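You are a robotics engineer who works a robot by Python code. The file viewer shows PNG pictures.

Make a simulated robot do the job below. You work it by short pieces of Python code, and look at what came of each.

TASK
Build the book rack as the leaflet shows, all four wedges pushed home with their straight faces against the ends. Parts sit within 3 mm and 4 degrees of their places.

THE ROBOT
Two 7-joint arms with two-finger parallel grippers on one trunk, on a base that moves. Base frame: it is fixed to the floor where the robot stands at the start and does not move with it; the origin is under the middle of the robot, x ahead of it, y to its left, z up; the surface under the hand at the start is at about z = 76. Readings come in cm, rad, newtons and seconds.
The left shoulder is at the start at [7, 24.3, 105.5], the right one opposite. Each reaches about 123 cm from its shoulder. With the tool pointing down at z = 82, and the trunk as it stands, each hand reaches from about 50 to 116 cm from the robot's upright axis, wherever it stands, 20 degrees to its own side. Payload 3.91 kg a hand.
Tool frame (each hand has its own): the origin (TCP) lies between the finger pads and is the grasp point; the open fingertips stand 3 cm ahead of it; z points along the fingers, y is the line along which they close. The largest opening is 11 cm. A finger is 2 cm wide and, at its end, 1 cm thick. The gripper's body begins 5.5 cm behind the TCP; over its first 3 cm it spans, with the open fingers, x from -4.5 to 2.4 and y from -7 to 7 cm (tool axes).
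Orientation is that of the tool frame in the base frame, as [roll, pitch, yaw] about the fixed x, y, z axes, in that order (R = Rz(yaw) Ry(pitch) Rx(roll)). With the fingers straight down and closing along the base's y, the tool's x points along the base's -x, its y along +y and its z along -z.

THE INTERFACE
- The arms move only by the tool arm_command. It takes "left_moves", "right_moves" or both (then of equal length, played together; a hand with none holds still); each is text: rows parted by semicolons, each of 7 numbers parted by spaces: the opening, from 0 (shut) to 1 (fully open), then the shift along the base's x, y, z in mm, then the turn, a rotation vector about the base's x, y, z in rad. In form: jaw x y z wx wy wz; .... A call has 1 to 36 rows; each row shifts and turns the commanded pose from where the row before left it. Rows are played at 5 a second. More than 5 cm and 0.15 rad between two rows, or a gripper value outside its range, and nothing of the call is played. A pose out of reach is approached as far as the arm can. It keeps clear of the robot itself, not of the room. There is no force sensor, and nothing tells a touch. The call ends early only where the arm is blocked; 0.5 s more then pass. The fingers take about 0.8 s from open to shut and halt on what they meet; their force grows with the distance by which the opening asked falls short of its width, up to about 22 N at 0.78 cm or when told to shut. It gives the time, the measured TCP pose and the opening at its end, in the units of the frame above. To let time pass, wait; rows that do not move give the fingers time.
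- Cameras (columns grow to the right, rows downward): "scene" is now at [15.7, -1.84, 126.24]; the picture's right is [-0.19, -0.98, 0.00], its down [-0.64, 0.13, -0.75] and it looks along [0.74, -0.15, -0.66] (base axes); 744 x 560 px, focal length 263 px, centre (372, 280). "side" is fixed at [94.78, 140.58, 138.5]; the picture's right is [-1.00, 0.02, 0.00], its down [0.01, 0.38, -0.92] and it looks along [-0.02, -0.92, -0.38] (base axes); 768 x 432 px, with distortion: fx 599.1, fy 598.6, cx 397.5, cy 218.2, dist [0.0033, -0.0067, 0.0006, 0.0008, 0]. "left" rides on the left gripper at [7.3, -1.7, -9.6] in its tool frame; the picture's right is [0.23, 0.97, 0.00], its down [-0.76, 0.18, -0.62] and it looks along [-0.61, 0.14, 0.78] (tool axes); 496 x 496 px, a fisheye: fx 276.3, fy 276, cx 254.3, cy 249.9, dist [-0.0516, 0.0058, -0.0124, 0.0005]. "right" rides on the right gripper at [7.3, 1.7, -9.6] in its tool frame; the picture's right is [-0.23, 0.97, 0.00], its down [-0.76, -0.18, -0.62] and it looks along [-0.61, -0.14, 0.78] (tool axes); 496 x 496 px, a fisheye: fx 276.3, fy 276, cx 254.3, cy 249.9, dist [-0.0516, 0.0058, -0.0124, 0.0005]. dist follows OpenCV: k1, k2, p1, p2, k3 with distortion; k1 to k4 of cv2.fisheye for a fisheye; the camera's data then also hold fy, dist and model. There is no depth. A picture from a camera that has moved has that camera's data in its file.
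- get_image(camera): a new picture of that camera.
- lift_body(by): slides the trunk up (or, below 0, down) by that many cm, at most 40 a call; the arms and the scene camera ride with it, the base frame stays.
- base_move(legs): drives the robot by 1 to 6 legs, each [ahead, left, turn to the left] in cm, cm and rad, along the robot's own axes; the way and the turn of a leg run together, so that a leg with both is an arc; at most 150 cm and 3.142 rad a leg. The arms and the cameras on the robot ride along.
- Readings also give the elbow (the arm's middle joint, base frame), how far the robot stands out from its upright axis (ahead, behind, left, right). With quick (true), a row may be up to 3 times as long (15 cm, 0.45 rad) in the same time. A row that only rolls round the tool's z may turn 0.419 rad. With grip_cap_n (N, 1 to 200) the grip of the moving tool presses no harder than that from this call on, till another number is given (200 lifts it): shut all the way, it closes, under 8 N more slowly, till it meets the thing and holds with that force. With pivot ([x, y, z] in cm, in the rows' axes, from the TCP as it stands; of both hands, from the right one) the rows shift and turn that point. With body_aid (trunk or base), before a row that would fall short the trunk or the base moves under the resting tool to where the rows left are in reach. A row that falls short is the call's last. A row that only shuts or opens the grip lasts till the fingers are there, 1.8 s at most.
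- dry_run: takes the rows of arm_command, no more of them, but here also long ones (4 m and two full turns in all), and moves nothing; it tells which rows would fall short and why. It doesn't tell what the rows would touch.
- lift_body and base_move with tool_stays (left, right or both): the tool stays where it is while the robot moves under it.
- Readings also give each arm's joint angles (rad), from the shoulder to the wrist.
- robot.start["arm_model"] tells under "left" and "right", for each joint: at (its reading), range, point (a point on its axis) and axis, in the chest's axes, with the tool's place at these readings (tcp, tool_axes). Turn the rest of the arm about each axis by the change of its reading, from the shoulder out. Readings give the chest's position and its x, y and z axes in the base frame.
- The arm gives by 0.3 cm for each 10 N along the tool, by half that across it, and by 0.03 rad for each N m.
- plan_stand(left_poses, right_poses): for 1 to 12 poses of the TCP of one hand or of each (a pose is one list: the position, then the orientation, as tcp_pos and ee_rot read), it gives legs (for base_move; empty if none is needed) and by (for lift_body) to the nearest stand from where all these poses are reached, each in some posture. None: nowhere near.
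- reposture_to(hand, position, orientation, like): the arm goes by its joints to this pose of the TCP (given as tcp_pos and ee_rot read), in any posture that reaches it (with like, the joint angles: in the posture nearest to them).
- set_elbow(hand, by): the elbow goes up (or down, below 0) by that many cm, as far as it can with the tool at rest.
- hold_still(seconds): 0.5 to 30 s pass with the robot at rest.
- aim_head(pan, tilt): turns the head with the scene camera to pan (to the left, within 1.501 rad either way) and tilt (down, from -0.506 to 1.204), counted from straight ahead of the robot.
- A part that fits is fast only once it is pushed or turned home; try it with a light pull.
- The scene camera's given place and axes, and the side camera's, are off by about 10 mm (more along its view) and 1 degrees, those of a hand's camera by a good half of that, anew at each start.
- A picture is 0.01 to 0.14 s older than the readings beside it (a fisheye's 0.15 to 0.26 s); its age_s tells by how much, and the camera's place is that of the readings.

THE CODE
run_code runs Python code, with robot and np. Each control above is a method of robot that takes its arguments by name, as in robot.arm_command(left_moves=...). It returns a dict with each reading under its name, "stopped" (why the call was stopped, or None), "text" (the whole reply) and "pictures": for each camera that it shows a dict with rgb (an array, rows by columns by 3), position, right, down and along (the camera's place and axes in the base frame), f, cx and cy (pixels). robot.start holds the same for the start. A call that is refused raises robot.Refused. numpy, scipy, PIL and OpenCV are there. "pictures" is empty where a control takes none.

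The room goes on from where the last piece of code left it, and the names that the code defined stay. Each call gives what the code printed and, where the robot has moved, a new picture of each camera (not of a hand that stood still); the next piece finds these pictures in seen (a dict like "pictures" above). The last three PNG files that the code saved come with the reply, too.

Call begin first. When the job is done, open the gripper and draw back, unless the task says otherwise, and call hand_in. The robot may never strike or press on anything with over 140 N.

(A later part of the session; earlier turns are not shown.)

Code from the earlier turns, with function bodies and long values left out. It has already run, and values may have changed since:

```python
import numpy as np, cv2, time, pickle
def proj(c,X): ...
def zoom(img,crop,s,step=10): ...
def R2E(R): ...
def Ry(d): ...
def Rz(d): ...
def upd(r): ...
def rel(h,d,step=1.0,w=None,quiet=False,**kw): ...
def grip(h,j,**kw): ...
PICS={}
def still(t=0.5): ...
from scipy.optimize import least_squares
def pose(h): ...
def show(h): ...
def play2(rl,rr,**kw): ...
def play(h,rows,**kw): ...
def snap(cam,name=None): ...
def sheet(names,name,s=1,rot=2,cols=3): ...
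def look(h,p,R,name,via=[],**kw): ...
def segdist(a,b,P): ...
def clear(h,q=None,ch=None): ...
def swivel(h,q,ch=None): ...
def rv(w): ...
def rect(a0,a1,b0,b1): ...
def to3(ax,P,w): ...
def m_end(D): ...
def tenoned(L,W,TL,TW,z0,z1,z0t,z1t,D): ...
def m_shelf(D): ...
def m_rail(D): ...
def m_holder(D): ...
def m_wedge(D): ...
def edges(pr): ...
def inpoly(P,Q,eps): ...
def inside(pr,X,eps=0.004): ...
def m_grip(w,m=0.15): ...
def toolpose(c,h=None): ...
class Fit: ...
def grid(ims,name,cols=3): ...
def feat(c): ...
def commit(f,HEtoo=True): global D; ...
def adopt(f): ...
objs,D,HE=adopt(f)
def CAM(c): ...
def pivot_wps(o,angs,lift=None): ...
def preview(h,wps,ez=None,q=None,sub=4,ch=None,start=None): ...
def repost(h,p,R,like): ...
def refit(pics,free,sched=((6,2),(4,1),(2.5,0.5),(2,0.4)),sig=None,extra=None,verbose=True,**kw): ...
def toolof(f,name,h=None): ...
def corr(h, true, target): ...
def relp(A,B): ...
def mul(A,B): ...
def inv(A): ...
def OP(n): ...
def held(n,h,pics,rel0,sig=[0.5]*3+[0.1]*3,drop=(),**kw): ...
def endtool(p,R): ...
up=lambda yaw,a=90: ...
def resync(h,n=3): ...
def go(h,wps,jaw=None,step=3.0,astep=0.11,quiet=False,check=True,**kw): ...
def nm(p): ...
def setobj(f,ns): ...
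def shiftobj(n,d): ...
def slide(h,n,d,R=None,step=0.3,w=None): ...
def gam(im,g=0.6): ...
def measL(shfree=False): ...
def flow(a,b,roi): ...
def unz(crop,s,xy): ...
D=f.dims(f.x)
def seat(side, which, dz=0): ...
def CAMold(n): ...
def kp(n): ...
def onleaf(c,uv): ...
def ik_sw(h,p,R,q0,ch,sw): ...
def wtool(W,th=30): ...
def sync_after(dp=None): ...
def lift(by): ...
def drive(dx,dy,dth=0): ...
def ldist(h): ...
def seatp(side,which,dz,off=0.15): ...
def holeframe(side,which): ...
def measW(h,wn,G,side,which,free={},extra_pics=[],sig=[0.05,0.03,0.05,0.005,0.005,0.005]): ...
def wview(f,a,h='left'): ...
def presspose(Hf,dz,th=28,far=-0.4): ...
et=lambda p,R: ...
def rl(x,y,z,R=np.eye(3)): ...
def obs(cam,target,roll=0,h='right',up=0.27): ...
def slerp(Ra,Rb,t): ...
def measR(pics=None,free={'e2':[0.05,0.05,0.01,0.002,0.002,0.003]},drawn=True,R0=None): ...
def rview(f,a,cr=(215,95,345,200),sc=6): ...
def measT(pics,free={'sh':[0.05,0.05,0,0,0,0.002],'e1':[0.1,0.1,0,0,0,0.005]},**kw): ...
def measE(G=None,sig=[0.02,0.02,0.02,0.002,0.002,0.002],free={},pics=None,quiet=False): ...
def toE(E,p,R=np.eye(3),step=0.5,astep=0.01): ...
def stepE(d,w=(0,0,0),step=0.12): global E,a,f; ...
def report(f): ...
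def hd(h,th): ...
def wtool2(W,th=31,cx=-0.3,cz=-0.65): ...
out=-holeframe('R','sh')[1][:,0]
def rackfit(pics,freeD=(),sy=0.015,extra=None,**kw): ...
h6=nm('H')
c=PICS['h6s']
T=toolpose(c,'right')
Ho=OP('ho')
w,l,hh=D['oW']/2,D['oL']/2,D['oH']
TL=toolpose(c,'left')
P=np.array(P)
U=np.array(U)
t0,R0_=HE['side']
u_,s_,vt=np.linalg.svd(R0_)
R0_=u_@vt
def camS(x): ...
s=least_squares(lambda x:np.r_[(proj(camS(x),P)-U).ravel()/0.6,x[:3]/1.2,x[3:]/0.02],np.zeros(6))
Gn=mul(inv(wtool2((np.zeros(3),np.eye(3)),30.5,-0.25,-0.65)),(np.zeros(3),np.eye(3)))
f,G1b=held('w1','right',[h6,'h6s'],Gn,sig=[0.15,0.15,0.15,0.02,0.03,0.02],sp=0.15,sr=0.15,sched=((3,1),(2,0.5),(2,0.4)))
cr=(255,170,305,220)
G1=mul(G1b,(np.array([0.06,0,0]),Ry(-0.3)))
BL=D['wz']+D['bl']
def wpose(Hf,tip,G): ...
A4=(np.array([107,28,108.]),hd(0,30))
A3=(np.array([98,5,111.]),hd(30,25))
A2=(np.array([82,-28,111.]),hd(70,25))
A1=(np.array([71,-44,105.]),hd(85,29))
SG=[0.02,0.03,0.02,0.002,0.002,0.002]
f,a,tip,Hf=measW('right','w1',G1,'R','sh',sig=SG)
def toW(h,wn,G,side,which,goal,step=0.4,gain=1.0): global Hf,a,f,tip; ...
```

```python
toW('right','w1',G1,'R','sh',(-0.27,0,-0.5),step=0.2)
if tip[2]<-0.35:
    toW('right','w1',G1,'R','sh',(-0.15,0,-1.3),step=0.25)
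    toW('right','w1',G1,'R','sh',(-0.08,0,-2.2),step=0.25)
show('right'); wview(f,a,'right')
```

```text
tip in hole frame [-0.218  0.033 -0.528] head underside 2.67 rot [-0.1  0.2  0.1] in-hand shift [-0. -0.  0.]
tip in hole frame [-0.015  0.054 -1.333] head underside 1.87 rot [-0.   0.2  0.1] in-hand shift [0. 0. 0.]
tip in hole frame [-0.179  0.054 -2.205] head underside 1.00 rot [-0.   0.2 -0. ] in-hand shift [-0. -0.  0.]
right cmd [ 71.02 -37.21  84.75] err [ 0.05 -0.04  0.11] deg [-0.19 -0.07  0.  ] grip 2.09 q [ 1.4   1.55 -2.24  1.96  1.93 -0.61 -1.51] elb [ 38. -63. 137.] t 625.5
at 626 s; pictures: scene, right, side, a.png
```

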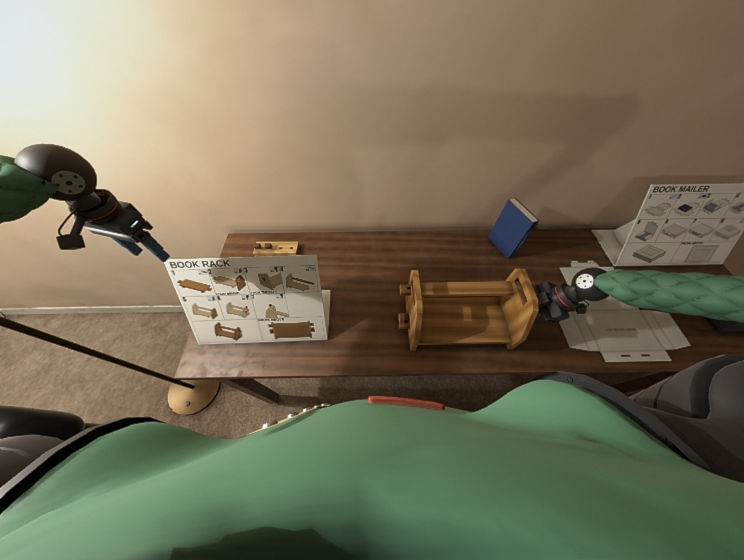

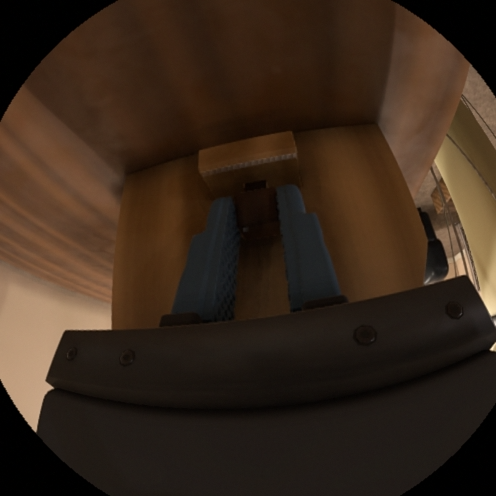

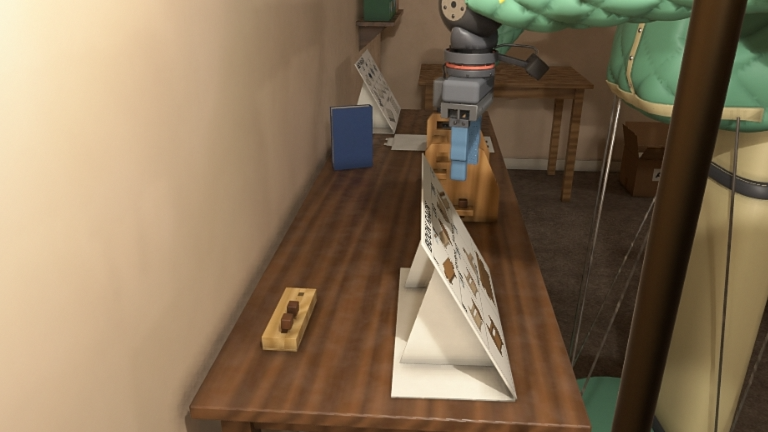

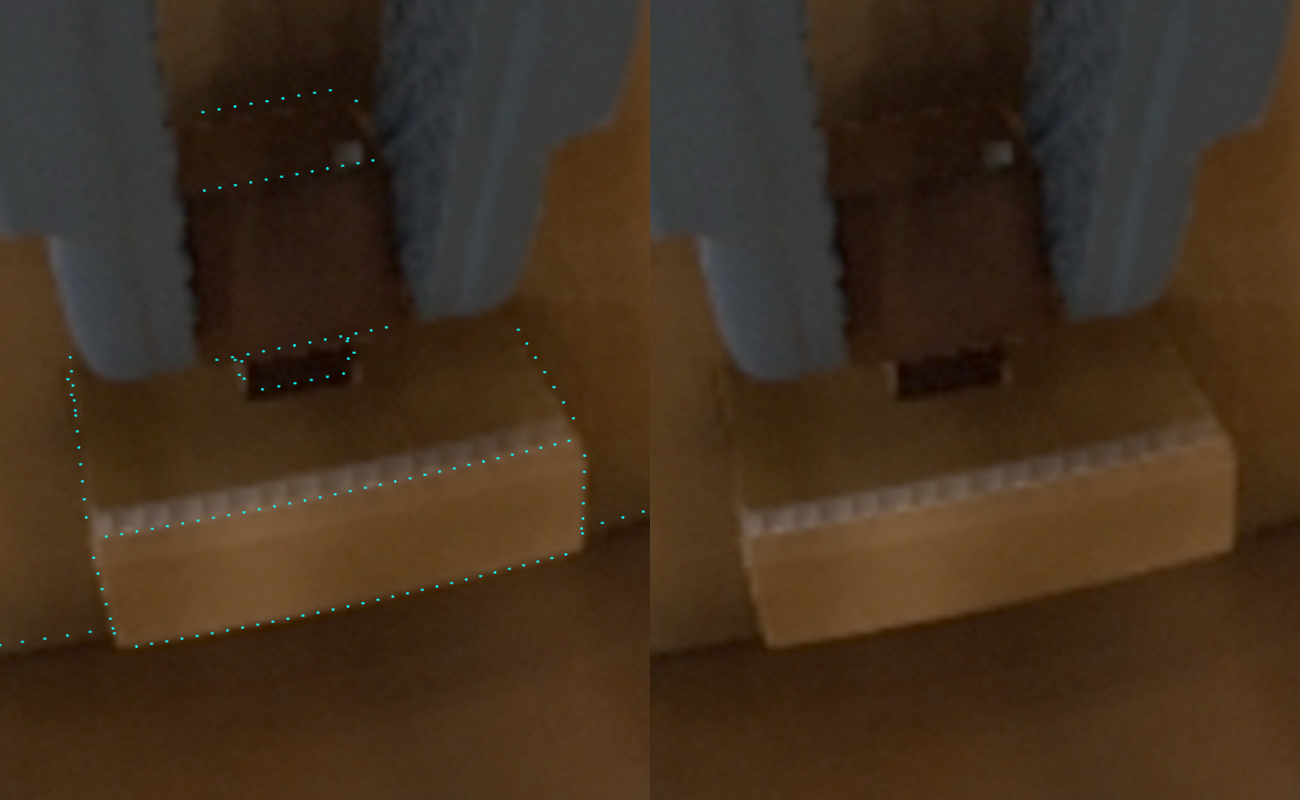

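```python
toW('right','w1',G1,'R','sh',(-0.12,0.02,-2.75),step=0.2); show('right')
toW('right','w1',G1,'R','sh',(-0.06,0.02,-3.15),step=0.15); show('right')
a_prev=a
for i in range(2):
    rel('right',[0,0,-0.2],step=0.1); f,a,tip,Hf=measW('right','w1',G1,'R','sh',sig=[0.05,0.03,0.08,0.004,0.004,0.004])
wview(f,a,'right')
```

```text
tip in hole frame [-0.078  0.014 -2.839] head underside 0.36 rot [ 0.   0.1 -0. ] in-hand shift [-0. -0. -0.]
right cmd [ 71.06 -37.15  84.21] err [-0.04  0.03  0.03] deg [-0.13 -0.02 -0.03] grip 2.09 q [ 1.4   1.54 -2.24  1.95  1.94 -0.6  -1.52] elb [ 39. -63. 137.] t 627.1
tip in hole frame [-0.052 -0.04  -3.001] head underside 0.20 rot [0.2 0.2 0. ] in-hand shift [-0. -0. -0.]
right cmd [ 71.05 -37.13  83.9 ] err [0.15 0.11 0.11] deg [-0.12  0.08 -0.03] grip 2.09 q [ 1.39  1.53 -2.24  1.94  1.94 -0.6  -1.52] elb [ 39. -63. 137.] t 628.4
right cmd [ 71.05 -37.13  83.7 ] err [-0.02  0.03  0.04] deg [-0.19 -0.07 -0.06] grip 2.09 q [ 1.39  1.53 -2.24  1.94  1.94 -0.59 -1.53] elb [ 39. -63. 137.] t 629.4
tip in hole frame [-0.032  0.029 -3.186] head underside 0.01 rot [ 0.   0.1 -0. ] in-hand shift [-0.   -0.   -0.01]
right cmd [ 71.05 -37.13  83.5 ] err [-0.02  0.01  0.23] deg [ 0.1  -0.04 -0.09] grip 2.09 q [ 1.38  1.53 -2.24  1.94  1.96 -0.59 -1.54] elb [ 39. -63. 137.] t 630.8
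tip in hole frame [-0.01   0.025 -3.177] head underside 0.02 rot [ 0.  -0.2  0. ] in-hand shift [-0.   -0.   -0.01]
at 631 s; pictures: scene, right, side, a.png
```

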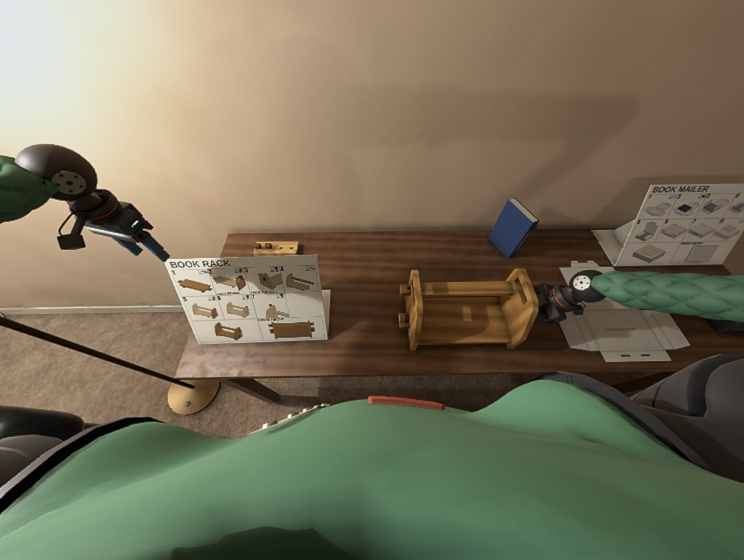

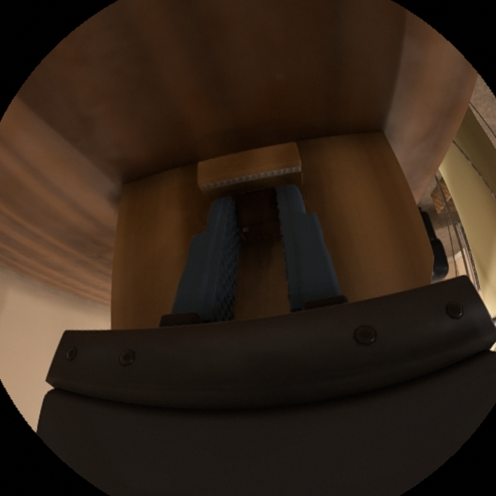

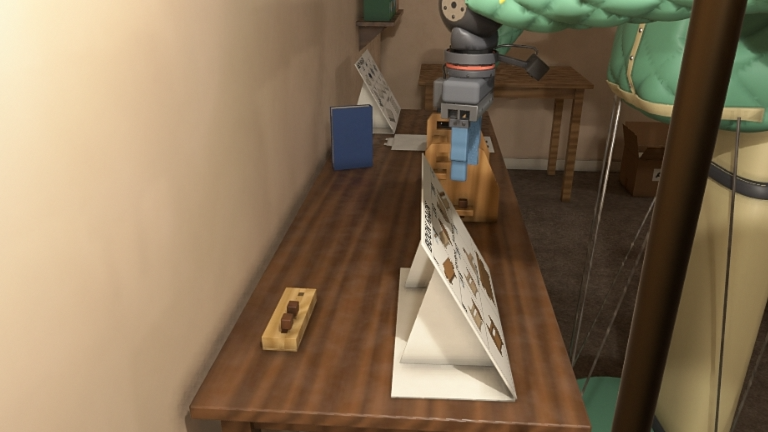

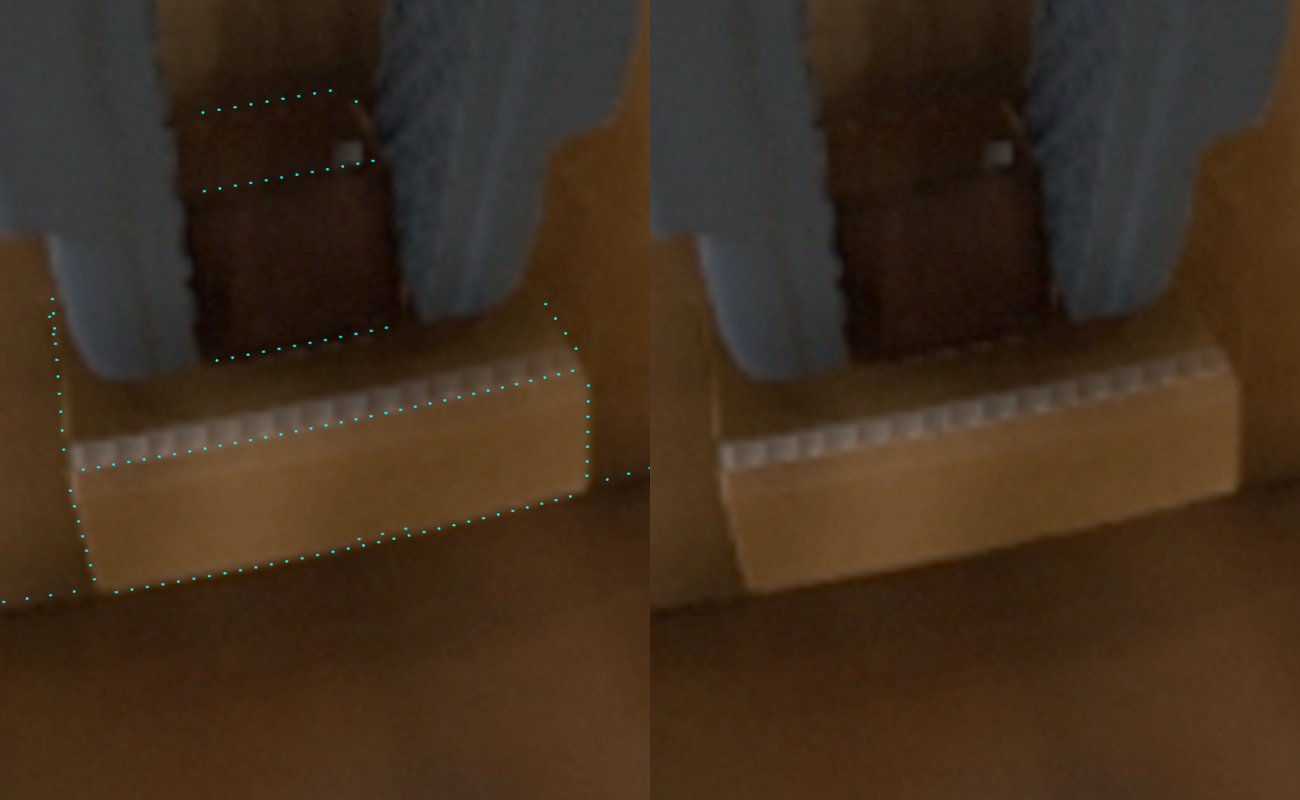

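```python
SG2=[0.05,0.03,0.1,0.004,0.004,0.004]
rel('right',[0,0,-0.35],step=0.1); f,a,tip,Hf=measW('right','w1',G1,'R','sh',sig=SG2); ap=a
rel('right',[0,0,0.5],step=0.15); f,a,tip,Hf=measW('right','w1',G1,'R','sh',sig=SG2); a0=a
rel('right',[0,0,0.35],step=0.12); f,a,tip,Hf=measW('right','w1',G1,'R','sh',sig=SG2)
print('tenon flow',flow(a0,a,(192,140,306,185)),'wedge flow',flow(a0,a,(240,195,276,238)))
wview(f,a,'right')
```

```text
right cmd [ 71.05 -37.13  83.15] err [-0.    0.02  0.55] deg [ 0.33 -0.01  0.06] grip 2.09 q [ 1.38  1.53 -2.24  1.93  1.97 -0.59 -1.55] elb [ 39. -62. 136.] t 632.4
tip in hole frame [ 0.015  0.02  -3.207] head underside -0.01 rot [ 0.1 -0.3  0.1] in-hand shift [-0.   -0.   -0.02]
right cmd [ 71.05 -37.13  83.65] err [0.01 0.02 0.06] deg [ 0.28 -0.   -0.06] grip 2.09 q [ 1.38  1.53 -2.24  1.94  1.96 -0.59 -1.54] elb [ 39. -63. 137.] t 634.2
tip in hole frame [ 0.009  0.013 -3.2  ] head underside -0.00 rot [ 0.1 -0.2 -0. ] in-hand shift [-0.   -0.   -0.01]
right cmd [ 71.05 -37.13  84.  ] err [-0.03  0.   -0.11] deg [ 0.04 -0.04 -0.14] grip 2.09 q [ 1.38  1.53 -2.24  1.94  1.95 -0.59 -1.53] elb [ 39. -62. 136.] t 635.9
tip in hole frame [-0.035  0.039 -2.963] head underside 0.24 rot [ 0.1 -0.  -0. ] in-hand shift [ 0.   -0.    0.01]
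tenon flow (array([-0.89, -2.84]), 0.982) wedge flow (array([-0.04, -0.26]), 0.916)
at 636 s; pictures: scene, side, a.png
```

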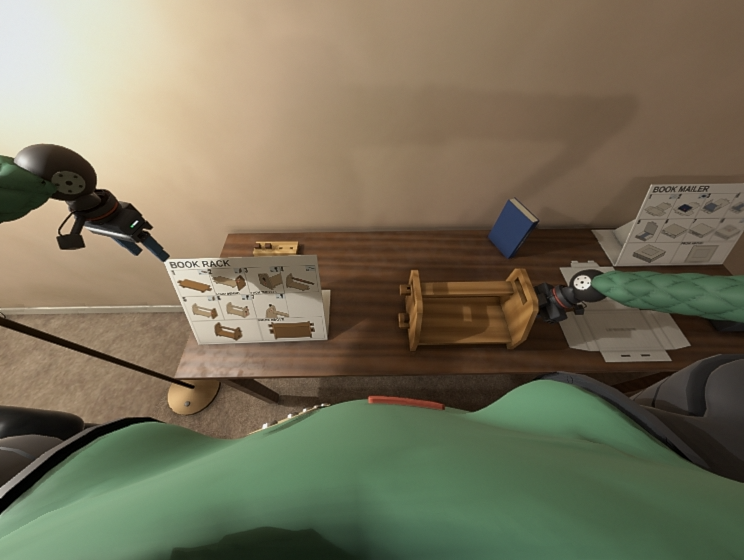

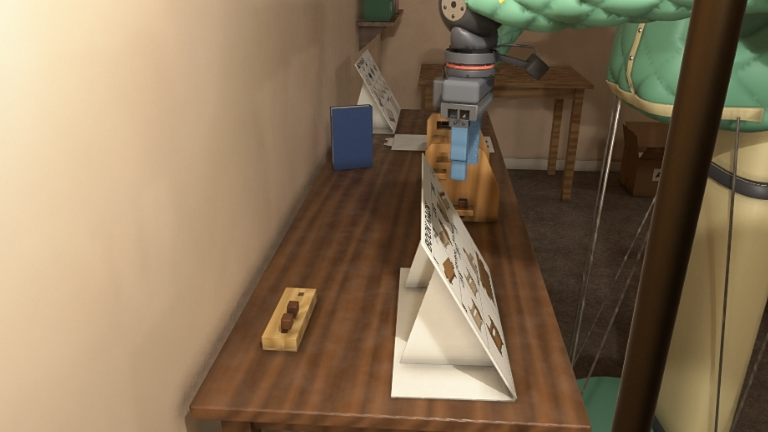

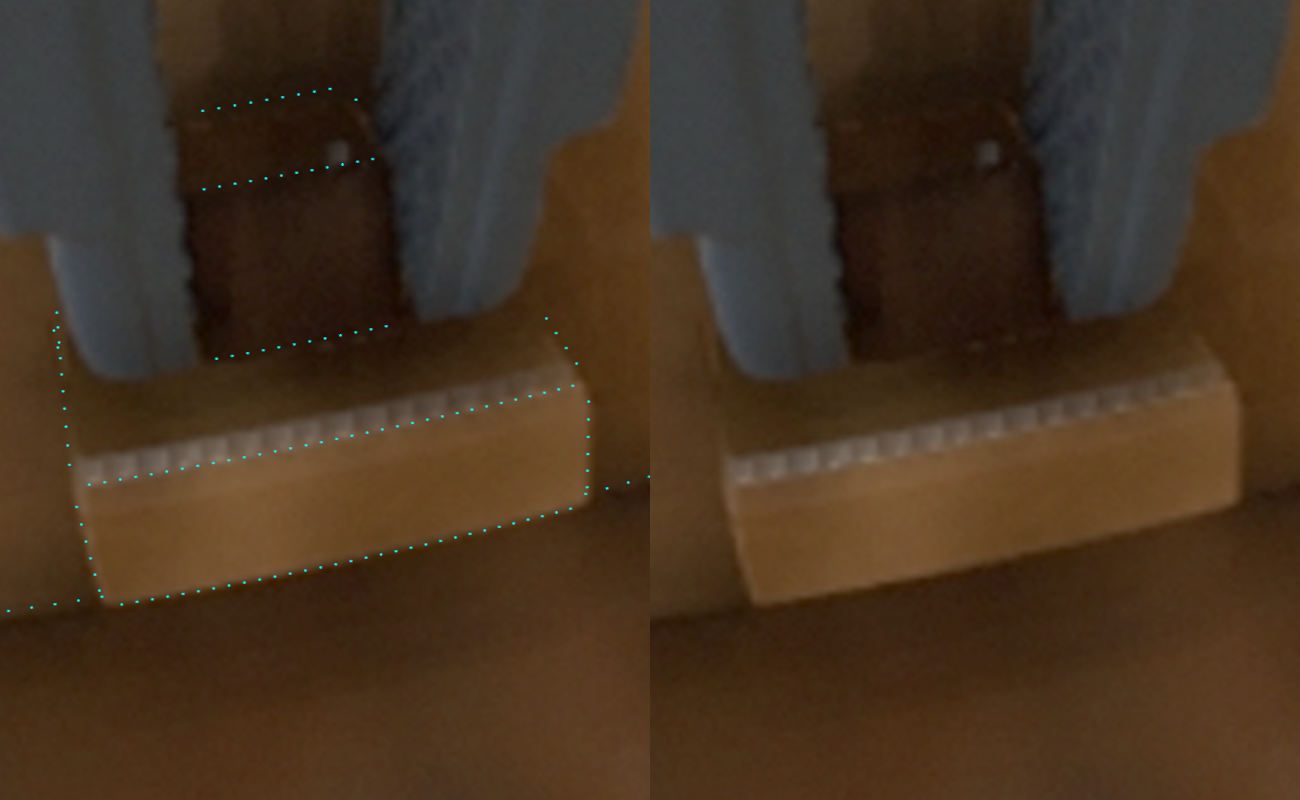

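```python
rel('right',[0,0,-0.9],step=0.15); f,a,tip,Hf=measW('right','w1',G1,'R','sh',sig=SG2)
rel('right',[0,0,0.47],step=0.15); f,a,tip,Hf=measW('right','w1',G1,'R','sh',sig=SG2)
Wn=f.opose('w1',f.x,PICS[a])
grip('right',2.6/11); grip('right',3.6/11)
rel('right',out*1.2+[0,0,0.7],step=0.5,quiet=True); rel('right',out*3+[0,0,2],step=1.2)
objs['w1'].update(p=Wn[0],R=Wn[1],pics=None)
still(0.6); k1=nm('K'); snap('right',k1)
f=refit([k1],{'w1':[0.03,0.03,0.1,0.005,0.005,0.02],'sh':[0.05,0.05,0,0,0,0.002],'e1':[0.05,0.05,0,0.003,0.002,0.002]},sp=0.15,sr=0.15)
print(relp(mul(f.opose('sh',f.x),(np.array([0,-16.6,6.3]),Rz(90))),f.opose('w1',f.x))); report(f)
rview(f,k1,(190,100,320,240),6)
```

```text
right cmd [ 71.05 -37.13  83.1 ] err [0.12 0.02 0.57] deg [ 0.33 -0.01  0.12] grip 2.11 q [ 1.37  1.52 -2.23  1.93  1.97 -0.59 -1.56] elb [ 39. -63. 137.] t 638.1
tip in hole frame [ 0.046  0.031 -3.234] head underside -0.03 rot [ 0.1 -0.4  0. ] in-hand shift [ 0.01 -0.    0.05]
right cmd [ 71.05 -37.13  83.57] err [0.07 0.12 0.14] deg [0.28 0.09 0.06] grip 2.09 q [ 1.37  1.53 -2.23  1.94  1.96 -0.59 -1.54] elb [ 39. -63. 136.] t 639.8
tip in hole frame [ 0.032 -0.015 -3.234] head underside -0.03 rot [ 0.2 -0.2  0. ] in-hand shift [ 0.01 -0.    0.05]
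right cmd [ 71.05 -37.13  83.57] err [ 0.18 -0.12  0.09] deg [0.28 0.09 0.06] grip 2.59 q [ 1.37  1.53 -2.23  1.93  1.97 -0.59 -1.55] elb [ 39. -63. 136.] t 641.2
right cmd [ 71.05 -37.13  83.57] err [ 0.06 -0.13  0.07] deg [ 0.25 -0.35  0.08] grip 3.63 q [ 1.37  1.53 -2.23  1.94  1.96 -0.58 -1.55] elb [ 39. -63. 137.] t 641.8
right cmd [ 70.7  -41.32  86.27] err [ 0.11 -0.02  0.11] deg [ 0.25 -0.35  0.08] grip 3.63 q [ 1.38  1.61 -2.18  1.92  2.   -0.69 -1.62] elb [ 35. -63. 138.] t 644.0
fit: n=157 med=0.31 px
(array([ 0.003, -0.039,  0.004]), array([ 0.151, -0.209,  0.246]))
shelf [ 72.7  -17.71  75.98] yaw -4.76
  e2 [ 0.49 15.83  0.  ] [-0.02 -0.02 -0.  ]
  e1 [  0.48 -15.83  -0.01] [ 0.04 -0.04  0.01]
  ra [ 6.18  0.01 13.18] [-0.01 -0.01  0.06]
at 645 s; pictures: scene, right, side, a.png
```

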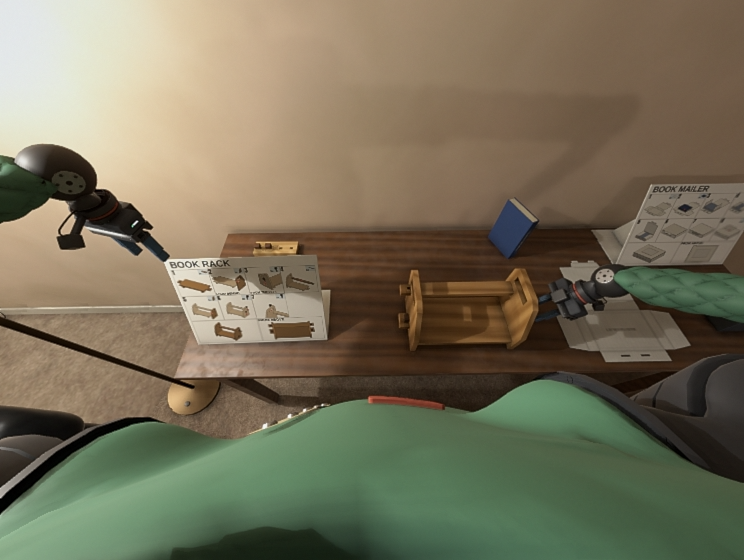

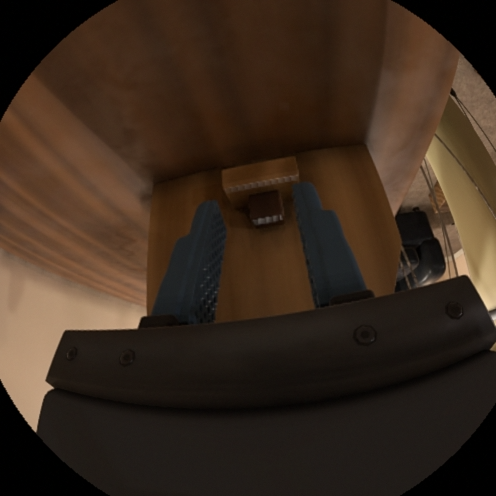

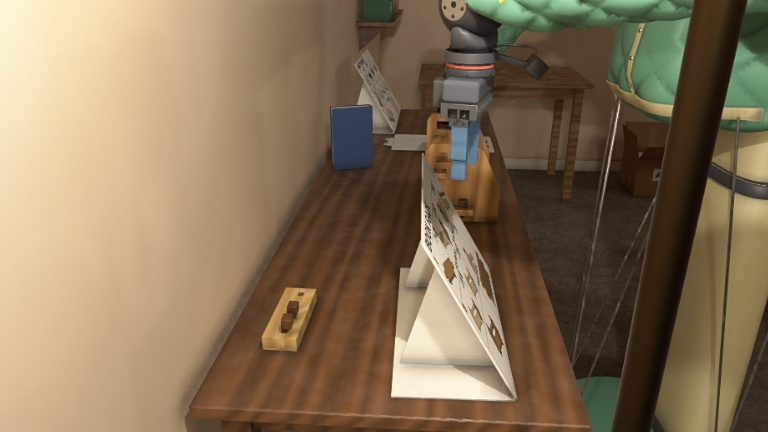

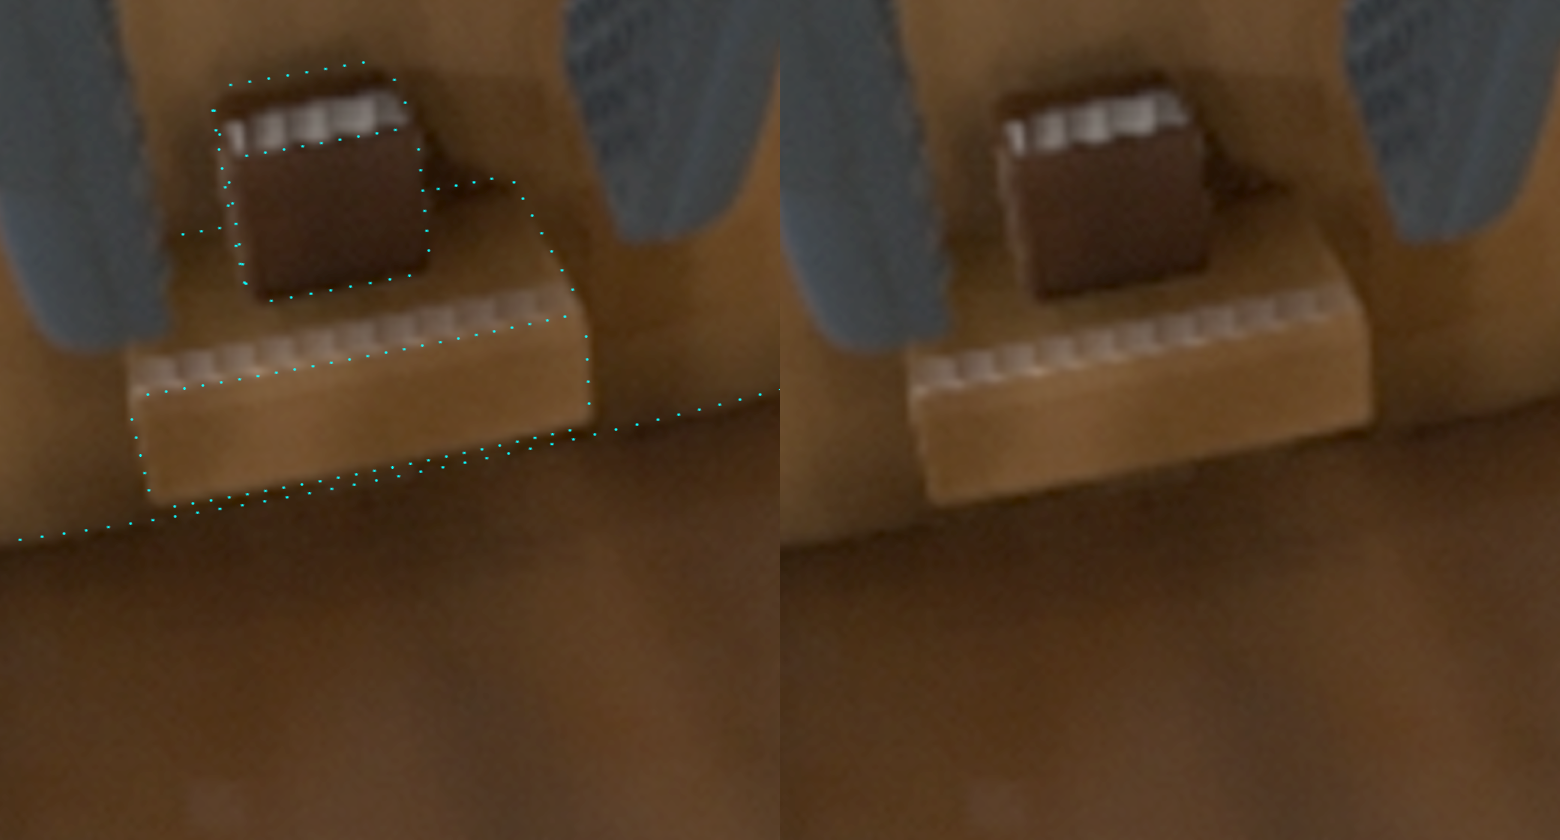

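```python
objs['w1']['p'],objs['w1']['R']=seatp('R','sh',0,0.02)
p,R=pose('right'); grip('right',3.1/11)
TH=18; Tw=wtool2(OP('w2'),TH,-0.2,-1.0); print(np.degrees(R2E(OP('w2')[1])))
A1=(np.array([71,-45,104.]),hd(85,27)); A2=(np.array([82,-28,110.]),hd(70,22)); A3=(np.array([98,5,110.]),hd(30,20)); A4=(np.array([108,32,104.]),Tw[1])
go('right',[(p+out*2+[0,0,4],R),A1,A2,A3,A4],step=3); print(ldist('right'))
go('right',[(Tw[0]+[0,0,12],Tw[1])],step=2.5); print(ldist('right'))
upd(robot.set_elbow(hand='right',by=14)); print(ldist('right'))
still(0.5); h0=nm('H'); snap('right',h0)
go('right',[(Tw[0]+[0,0,4.5],Tw[1])],step=2); print(ldist('right')); still(0.6); h1=nm('H'); snap('right',h1)
WF=[0.08,0.15,0.03,0.01,0.003,0.02]
f=refit([h0,h1],{'w2':WF},sp=0.15,sr=0.15); print(relp(OP('w2'),f.opose('w2',f.x)))
T=toolof(f,h1); print('true-cmd',T[0]-pose('right')[0])
rview(f,h1,(170,40,380,215),4)
```

```text
right cmd [ 70.7  -41.32  86.27] err [0.11 0.01 0.09] deg [-0.09 -0.22  0.03] grip 3.12 q [ 1.38  1.61 -2.18  1.92  1.99 -0.69 -1.61] elb [ 35. -63. 138.] t 645.4
[-0.443 -1.085 -5.105]
right cmd [108.  32. 104.] err [ 0.14 -0.37  0.02] deg [ 0.08 -0.06  0.03] grip 3.12 q [ 1.4   0.2  -1.67  1.55  1.05 -1.41  1.51] elb [ 87. -16. 130.] t 655.4
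(np.float64(24.6), -1)
right cmd [109.34  48.29  94.97] err [ 0.11 -0.15  0.05] deg [-0.13  0.01 -0.05] grip 3.12 q [ 1.29 -0.14 -1.71  1.11  1.01 -1.32  1.46] elb [ 85.   2. 125.] t 657.7
(np.float64(17.8), -3)
(np.float64(18.8), 36)
right cmd [109.34  48.29  87.47] err [-0.06 -0.13  0.04] deg [-0.13  0.02 -0.05] grip 3.12 q [ 1.38 -0.23 -2.05  1.    1.26 -1.06  1.53] elb [ 85.   7. 128.] t 661.3
(np.float64(14.5), 18)
fit: n=390 med=0.10 px
(array([-0.021,  0.069, -0.005]), array([ 0.02 ,  0.017, -0.21 ]))
true-cmd [-0.019 -0.096  0.009]
at 662 s; pictures: scene, right, side, a.png
```

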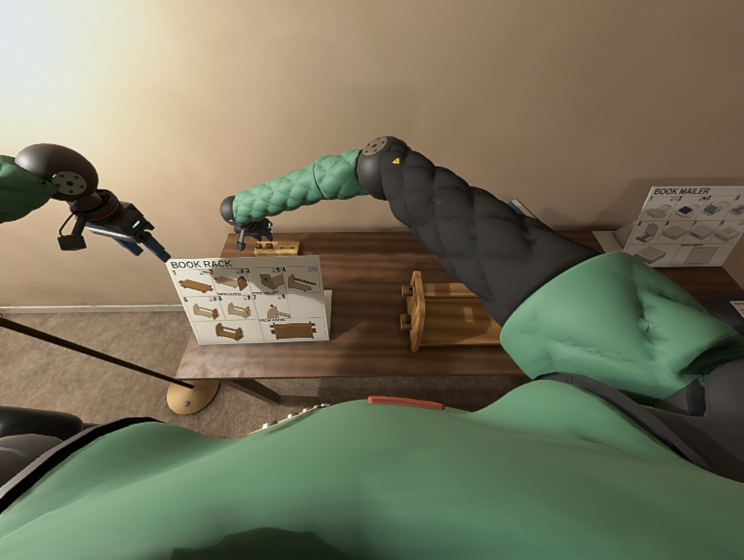

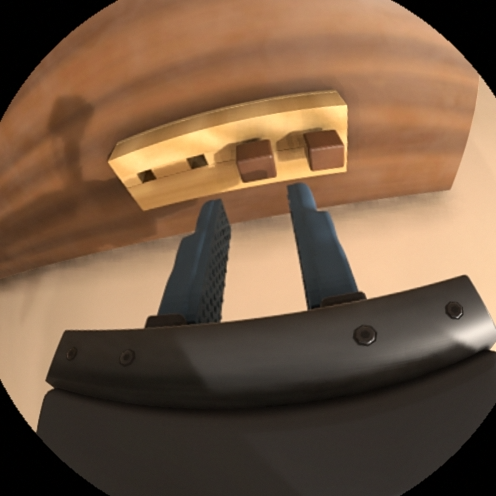

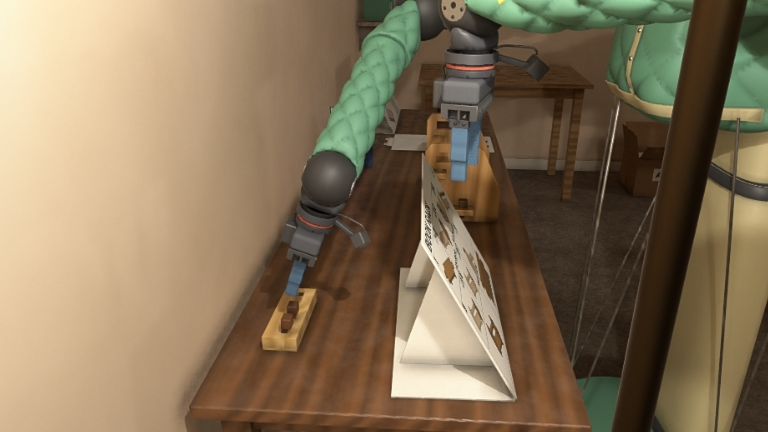

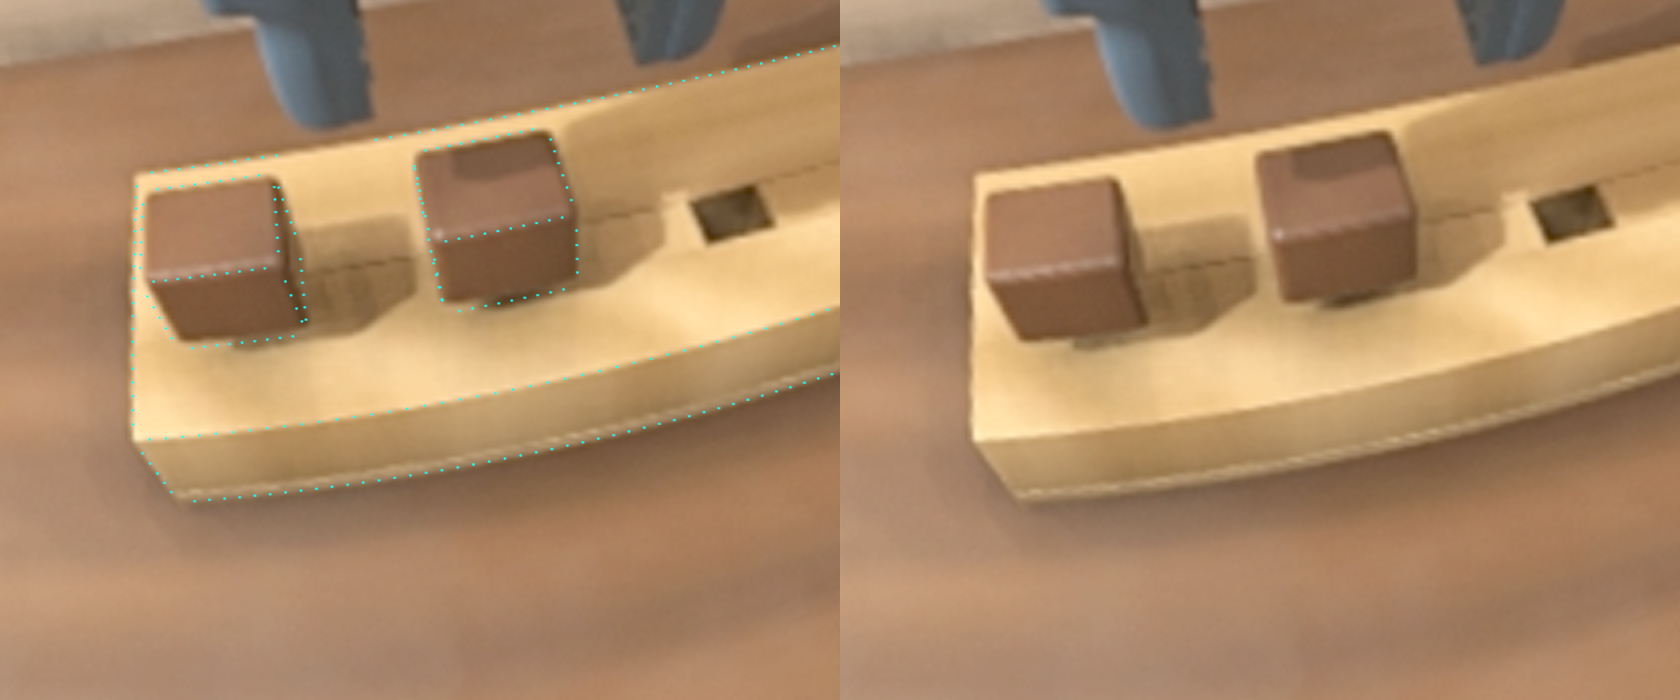

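```python
setobj(f,['w2']); Tw=wtool2(OP('w2'),TH,-0.28,-0.9)
def corner(W,T): return relp(W,mul(T,(np.array([-1,0,3.]),np.eye(3))))[0]
go('right',[corr('right',T,(Tw[0]+[0,0,1.8],Tw[1]))],step=1,quiet=True); still(0.6); h2=nm('H'); snap('right',h2)
f=refit([h1,h2],{'w2':WF},sp=0.15,sr=0.15); T=toolof(f,h2); print('corner',corner(f.opose('w2',f.x),T))
c_=corr('right',T,Tw); go('right',[(pose('right')[0]+[0,0,-1.8]+0.5*(c_[0]-pose('right')[0]-[0,0,-1.8]),pose('right')[1])],step=0.6); print(ldist('right')); still(0.6); h3=nm('H'); snap('right',h3)
f=refit([h1,h2,h3],{'w2':WF},sp=0.15,sr=0.15); T=toolof(f,h3); W=f.opose('w2',f.x); print('corner',corner(W,T),relp(wtool2(W,TH),T)[1])
rview(f,h3,(190,110,330,260),5)
```

```text
fit: n=433 med=0.11 px
corner [-0.254  0.06   0.813]
right cmd [109.27  48.44  83.1 ] err [ 0.05 -0.01  0.1 ] deg [-0.17  0.01  0.09] grip 3.12 q [ 1.31 -0.26 -2.06  0.92  1.23 -1.03  1.51] elb [ 84.   8. 125.] t 664.9
(np.float64(11.9), 16)
fit: n=644 med=0.12 px
corner [-0.233 -0.025 -0.76 ] [-0.004  0.021 -0.552]
at 666 s; pictures: scene, right, side, a.png
```

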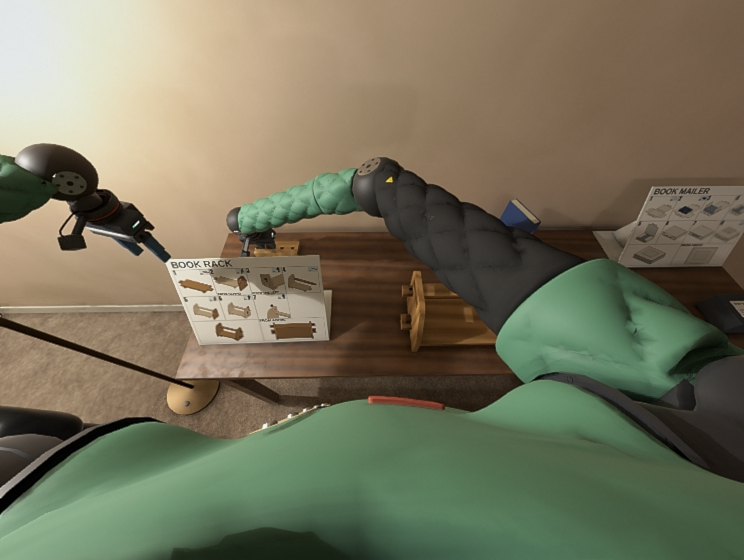

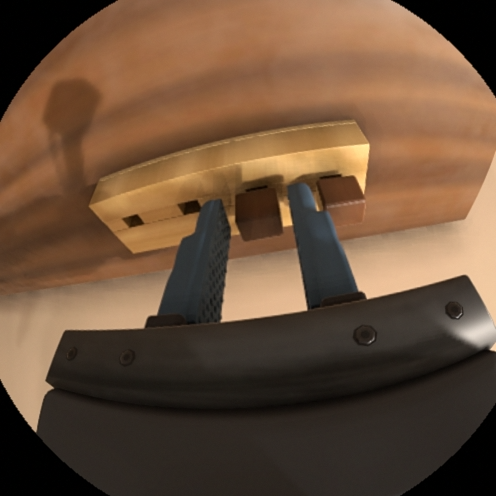

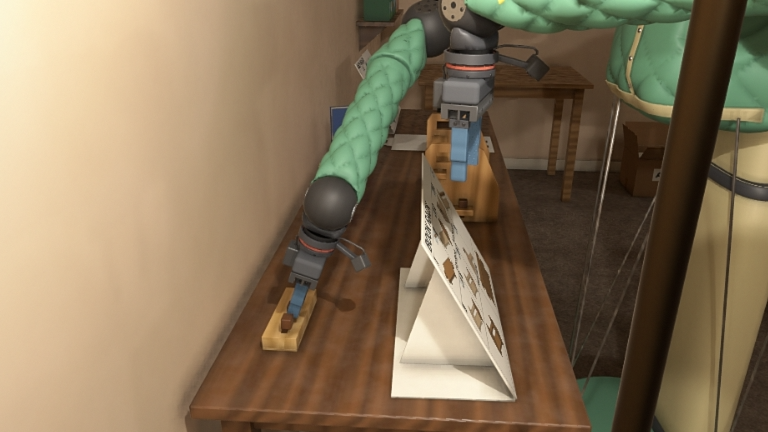

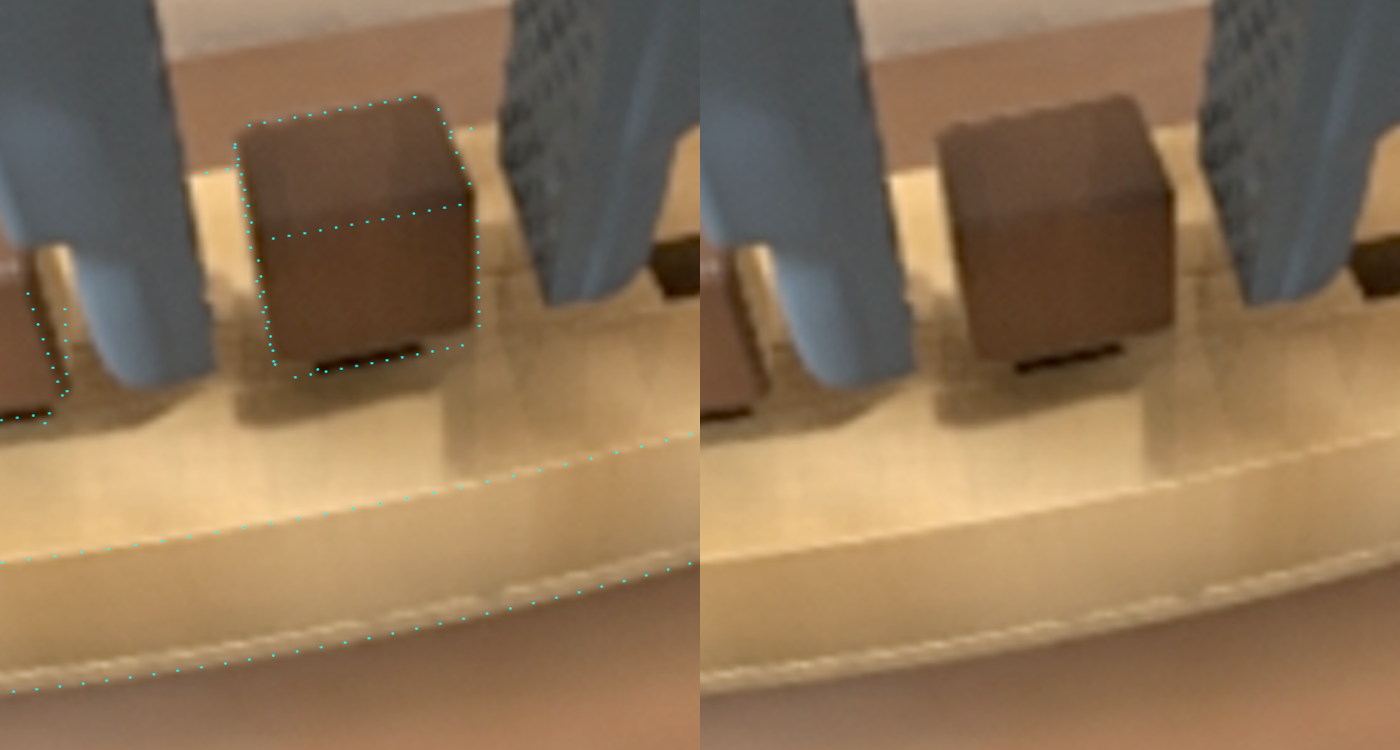

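```python
G0=mul(inv(T),mul(W,(np.array([0.08,0,0.1]),np.eye(3))))
grip('right',2.5/11); grip('right',0)
rel('right',[0,0,1.2],step=0.4,quiet=True); rel('right',[0,0,2],step=0.7,quiet=True); rel('right',[0,0,5],step=1.5,quiet=True)
p,R=pose('right'); go('right',[(p+[3,-2,13],R)],step=2.5); still(0.6); h6=nm('H'); snap('right',h6); hs=nm('H'); snap('side',hs)
objs['w2']['pics']=[]
def inhand(wn,h,pics,G0):
    f,G=held(wn,h,pics,G0,sig=[0.1,0.1,0.1,0.02,0.015,0.02],sp=0.15,sr=0.15,sched=((2.5,1),(2,0.5),(2,0.4)))
    print('corner',mul(inv(G),(np.array([-1,0,3.]),np.eye(3)))[0],'tilt',np.degrees(np.arccos(-G[1][2,2])),'change',relp(G0,G))
    rview(f,pics[0],(210,130,310,250),7)
    u=proj(f.cam(PICS[pics[1]],f.x),mul(pose(h),G)[0])[0].astype(int); cr=(u[0]-20,u[1]-15,u[0]+30,u[1]+38)
    grid([gam(f.draw(pics[1],14,cr,0),0.8),gam(zoom(PICS[pics[1]]['rgb'],cr,14,0),0.8)],'b.png',2)
    return G
G2=inhand('w2','right',[h6,hs],G0)
```

```text
right cmd [109.27  48.44  83.1 ] err [0.08 0.03 0.11] deg [-0.21  0.12  0.01] grip 2.51 q [ 1.31 -0.26 -2.06  0.92  1.23 -1.03  1.51] elb [ 84.   8. 125.] t 666.1
right cmd [109.27  48.44  83.1 ] err [0.04 0.06 0.18] deg [-0.27  0.13  0.17] grip 2.09 q [ 1.31 -0.26 -2.06  0.92  1.24 -1.04  1.5 ] elb [ 84.   8. 125.] t 666.7
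right cmd [112.27  46.44 104.3 ] err [-0.07  0.16  0.03] deg [-0.26  0.19  0.05] grip 2.09 q [ 1.58 -0.15 -1.93  1.15  1.37 -1.2   1.48] elb [ 87.   3. 139.] t 671.9
fit: n=370 med=0.22 px
corner [-0.304 -0.009 -0.766] tilt 17.617047258093876 change (array([-0.014, -0.015, -0.092]), array([-0.088, -0.362, -0.026]))
at 672 s; pictures: scene, right, side, a.png, b.png
```

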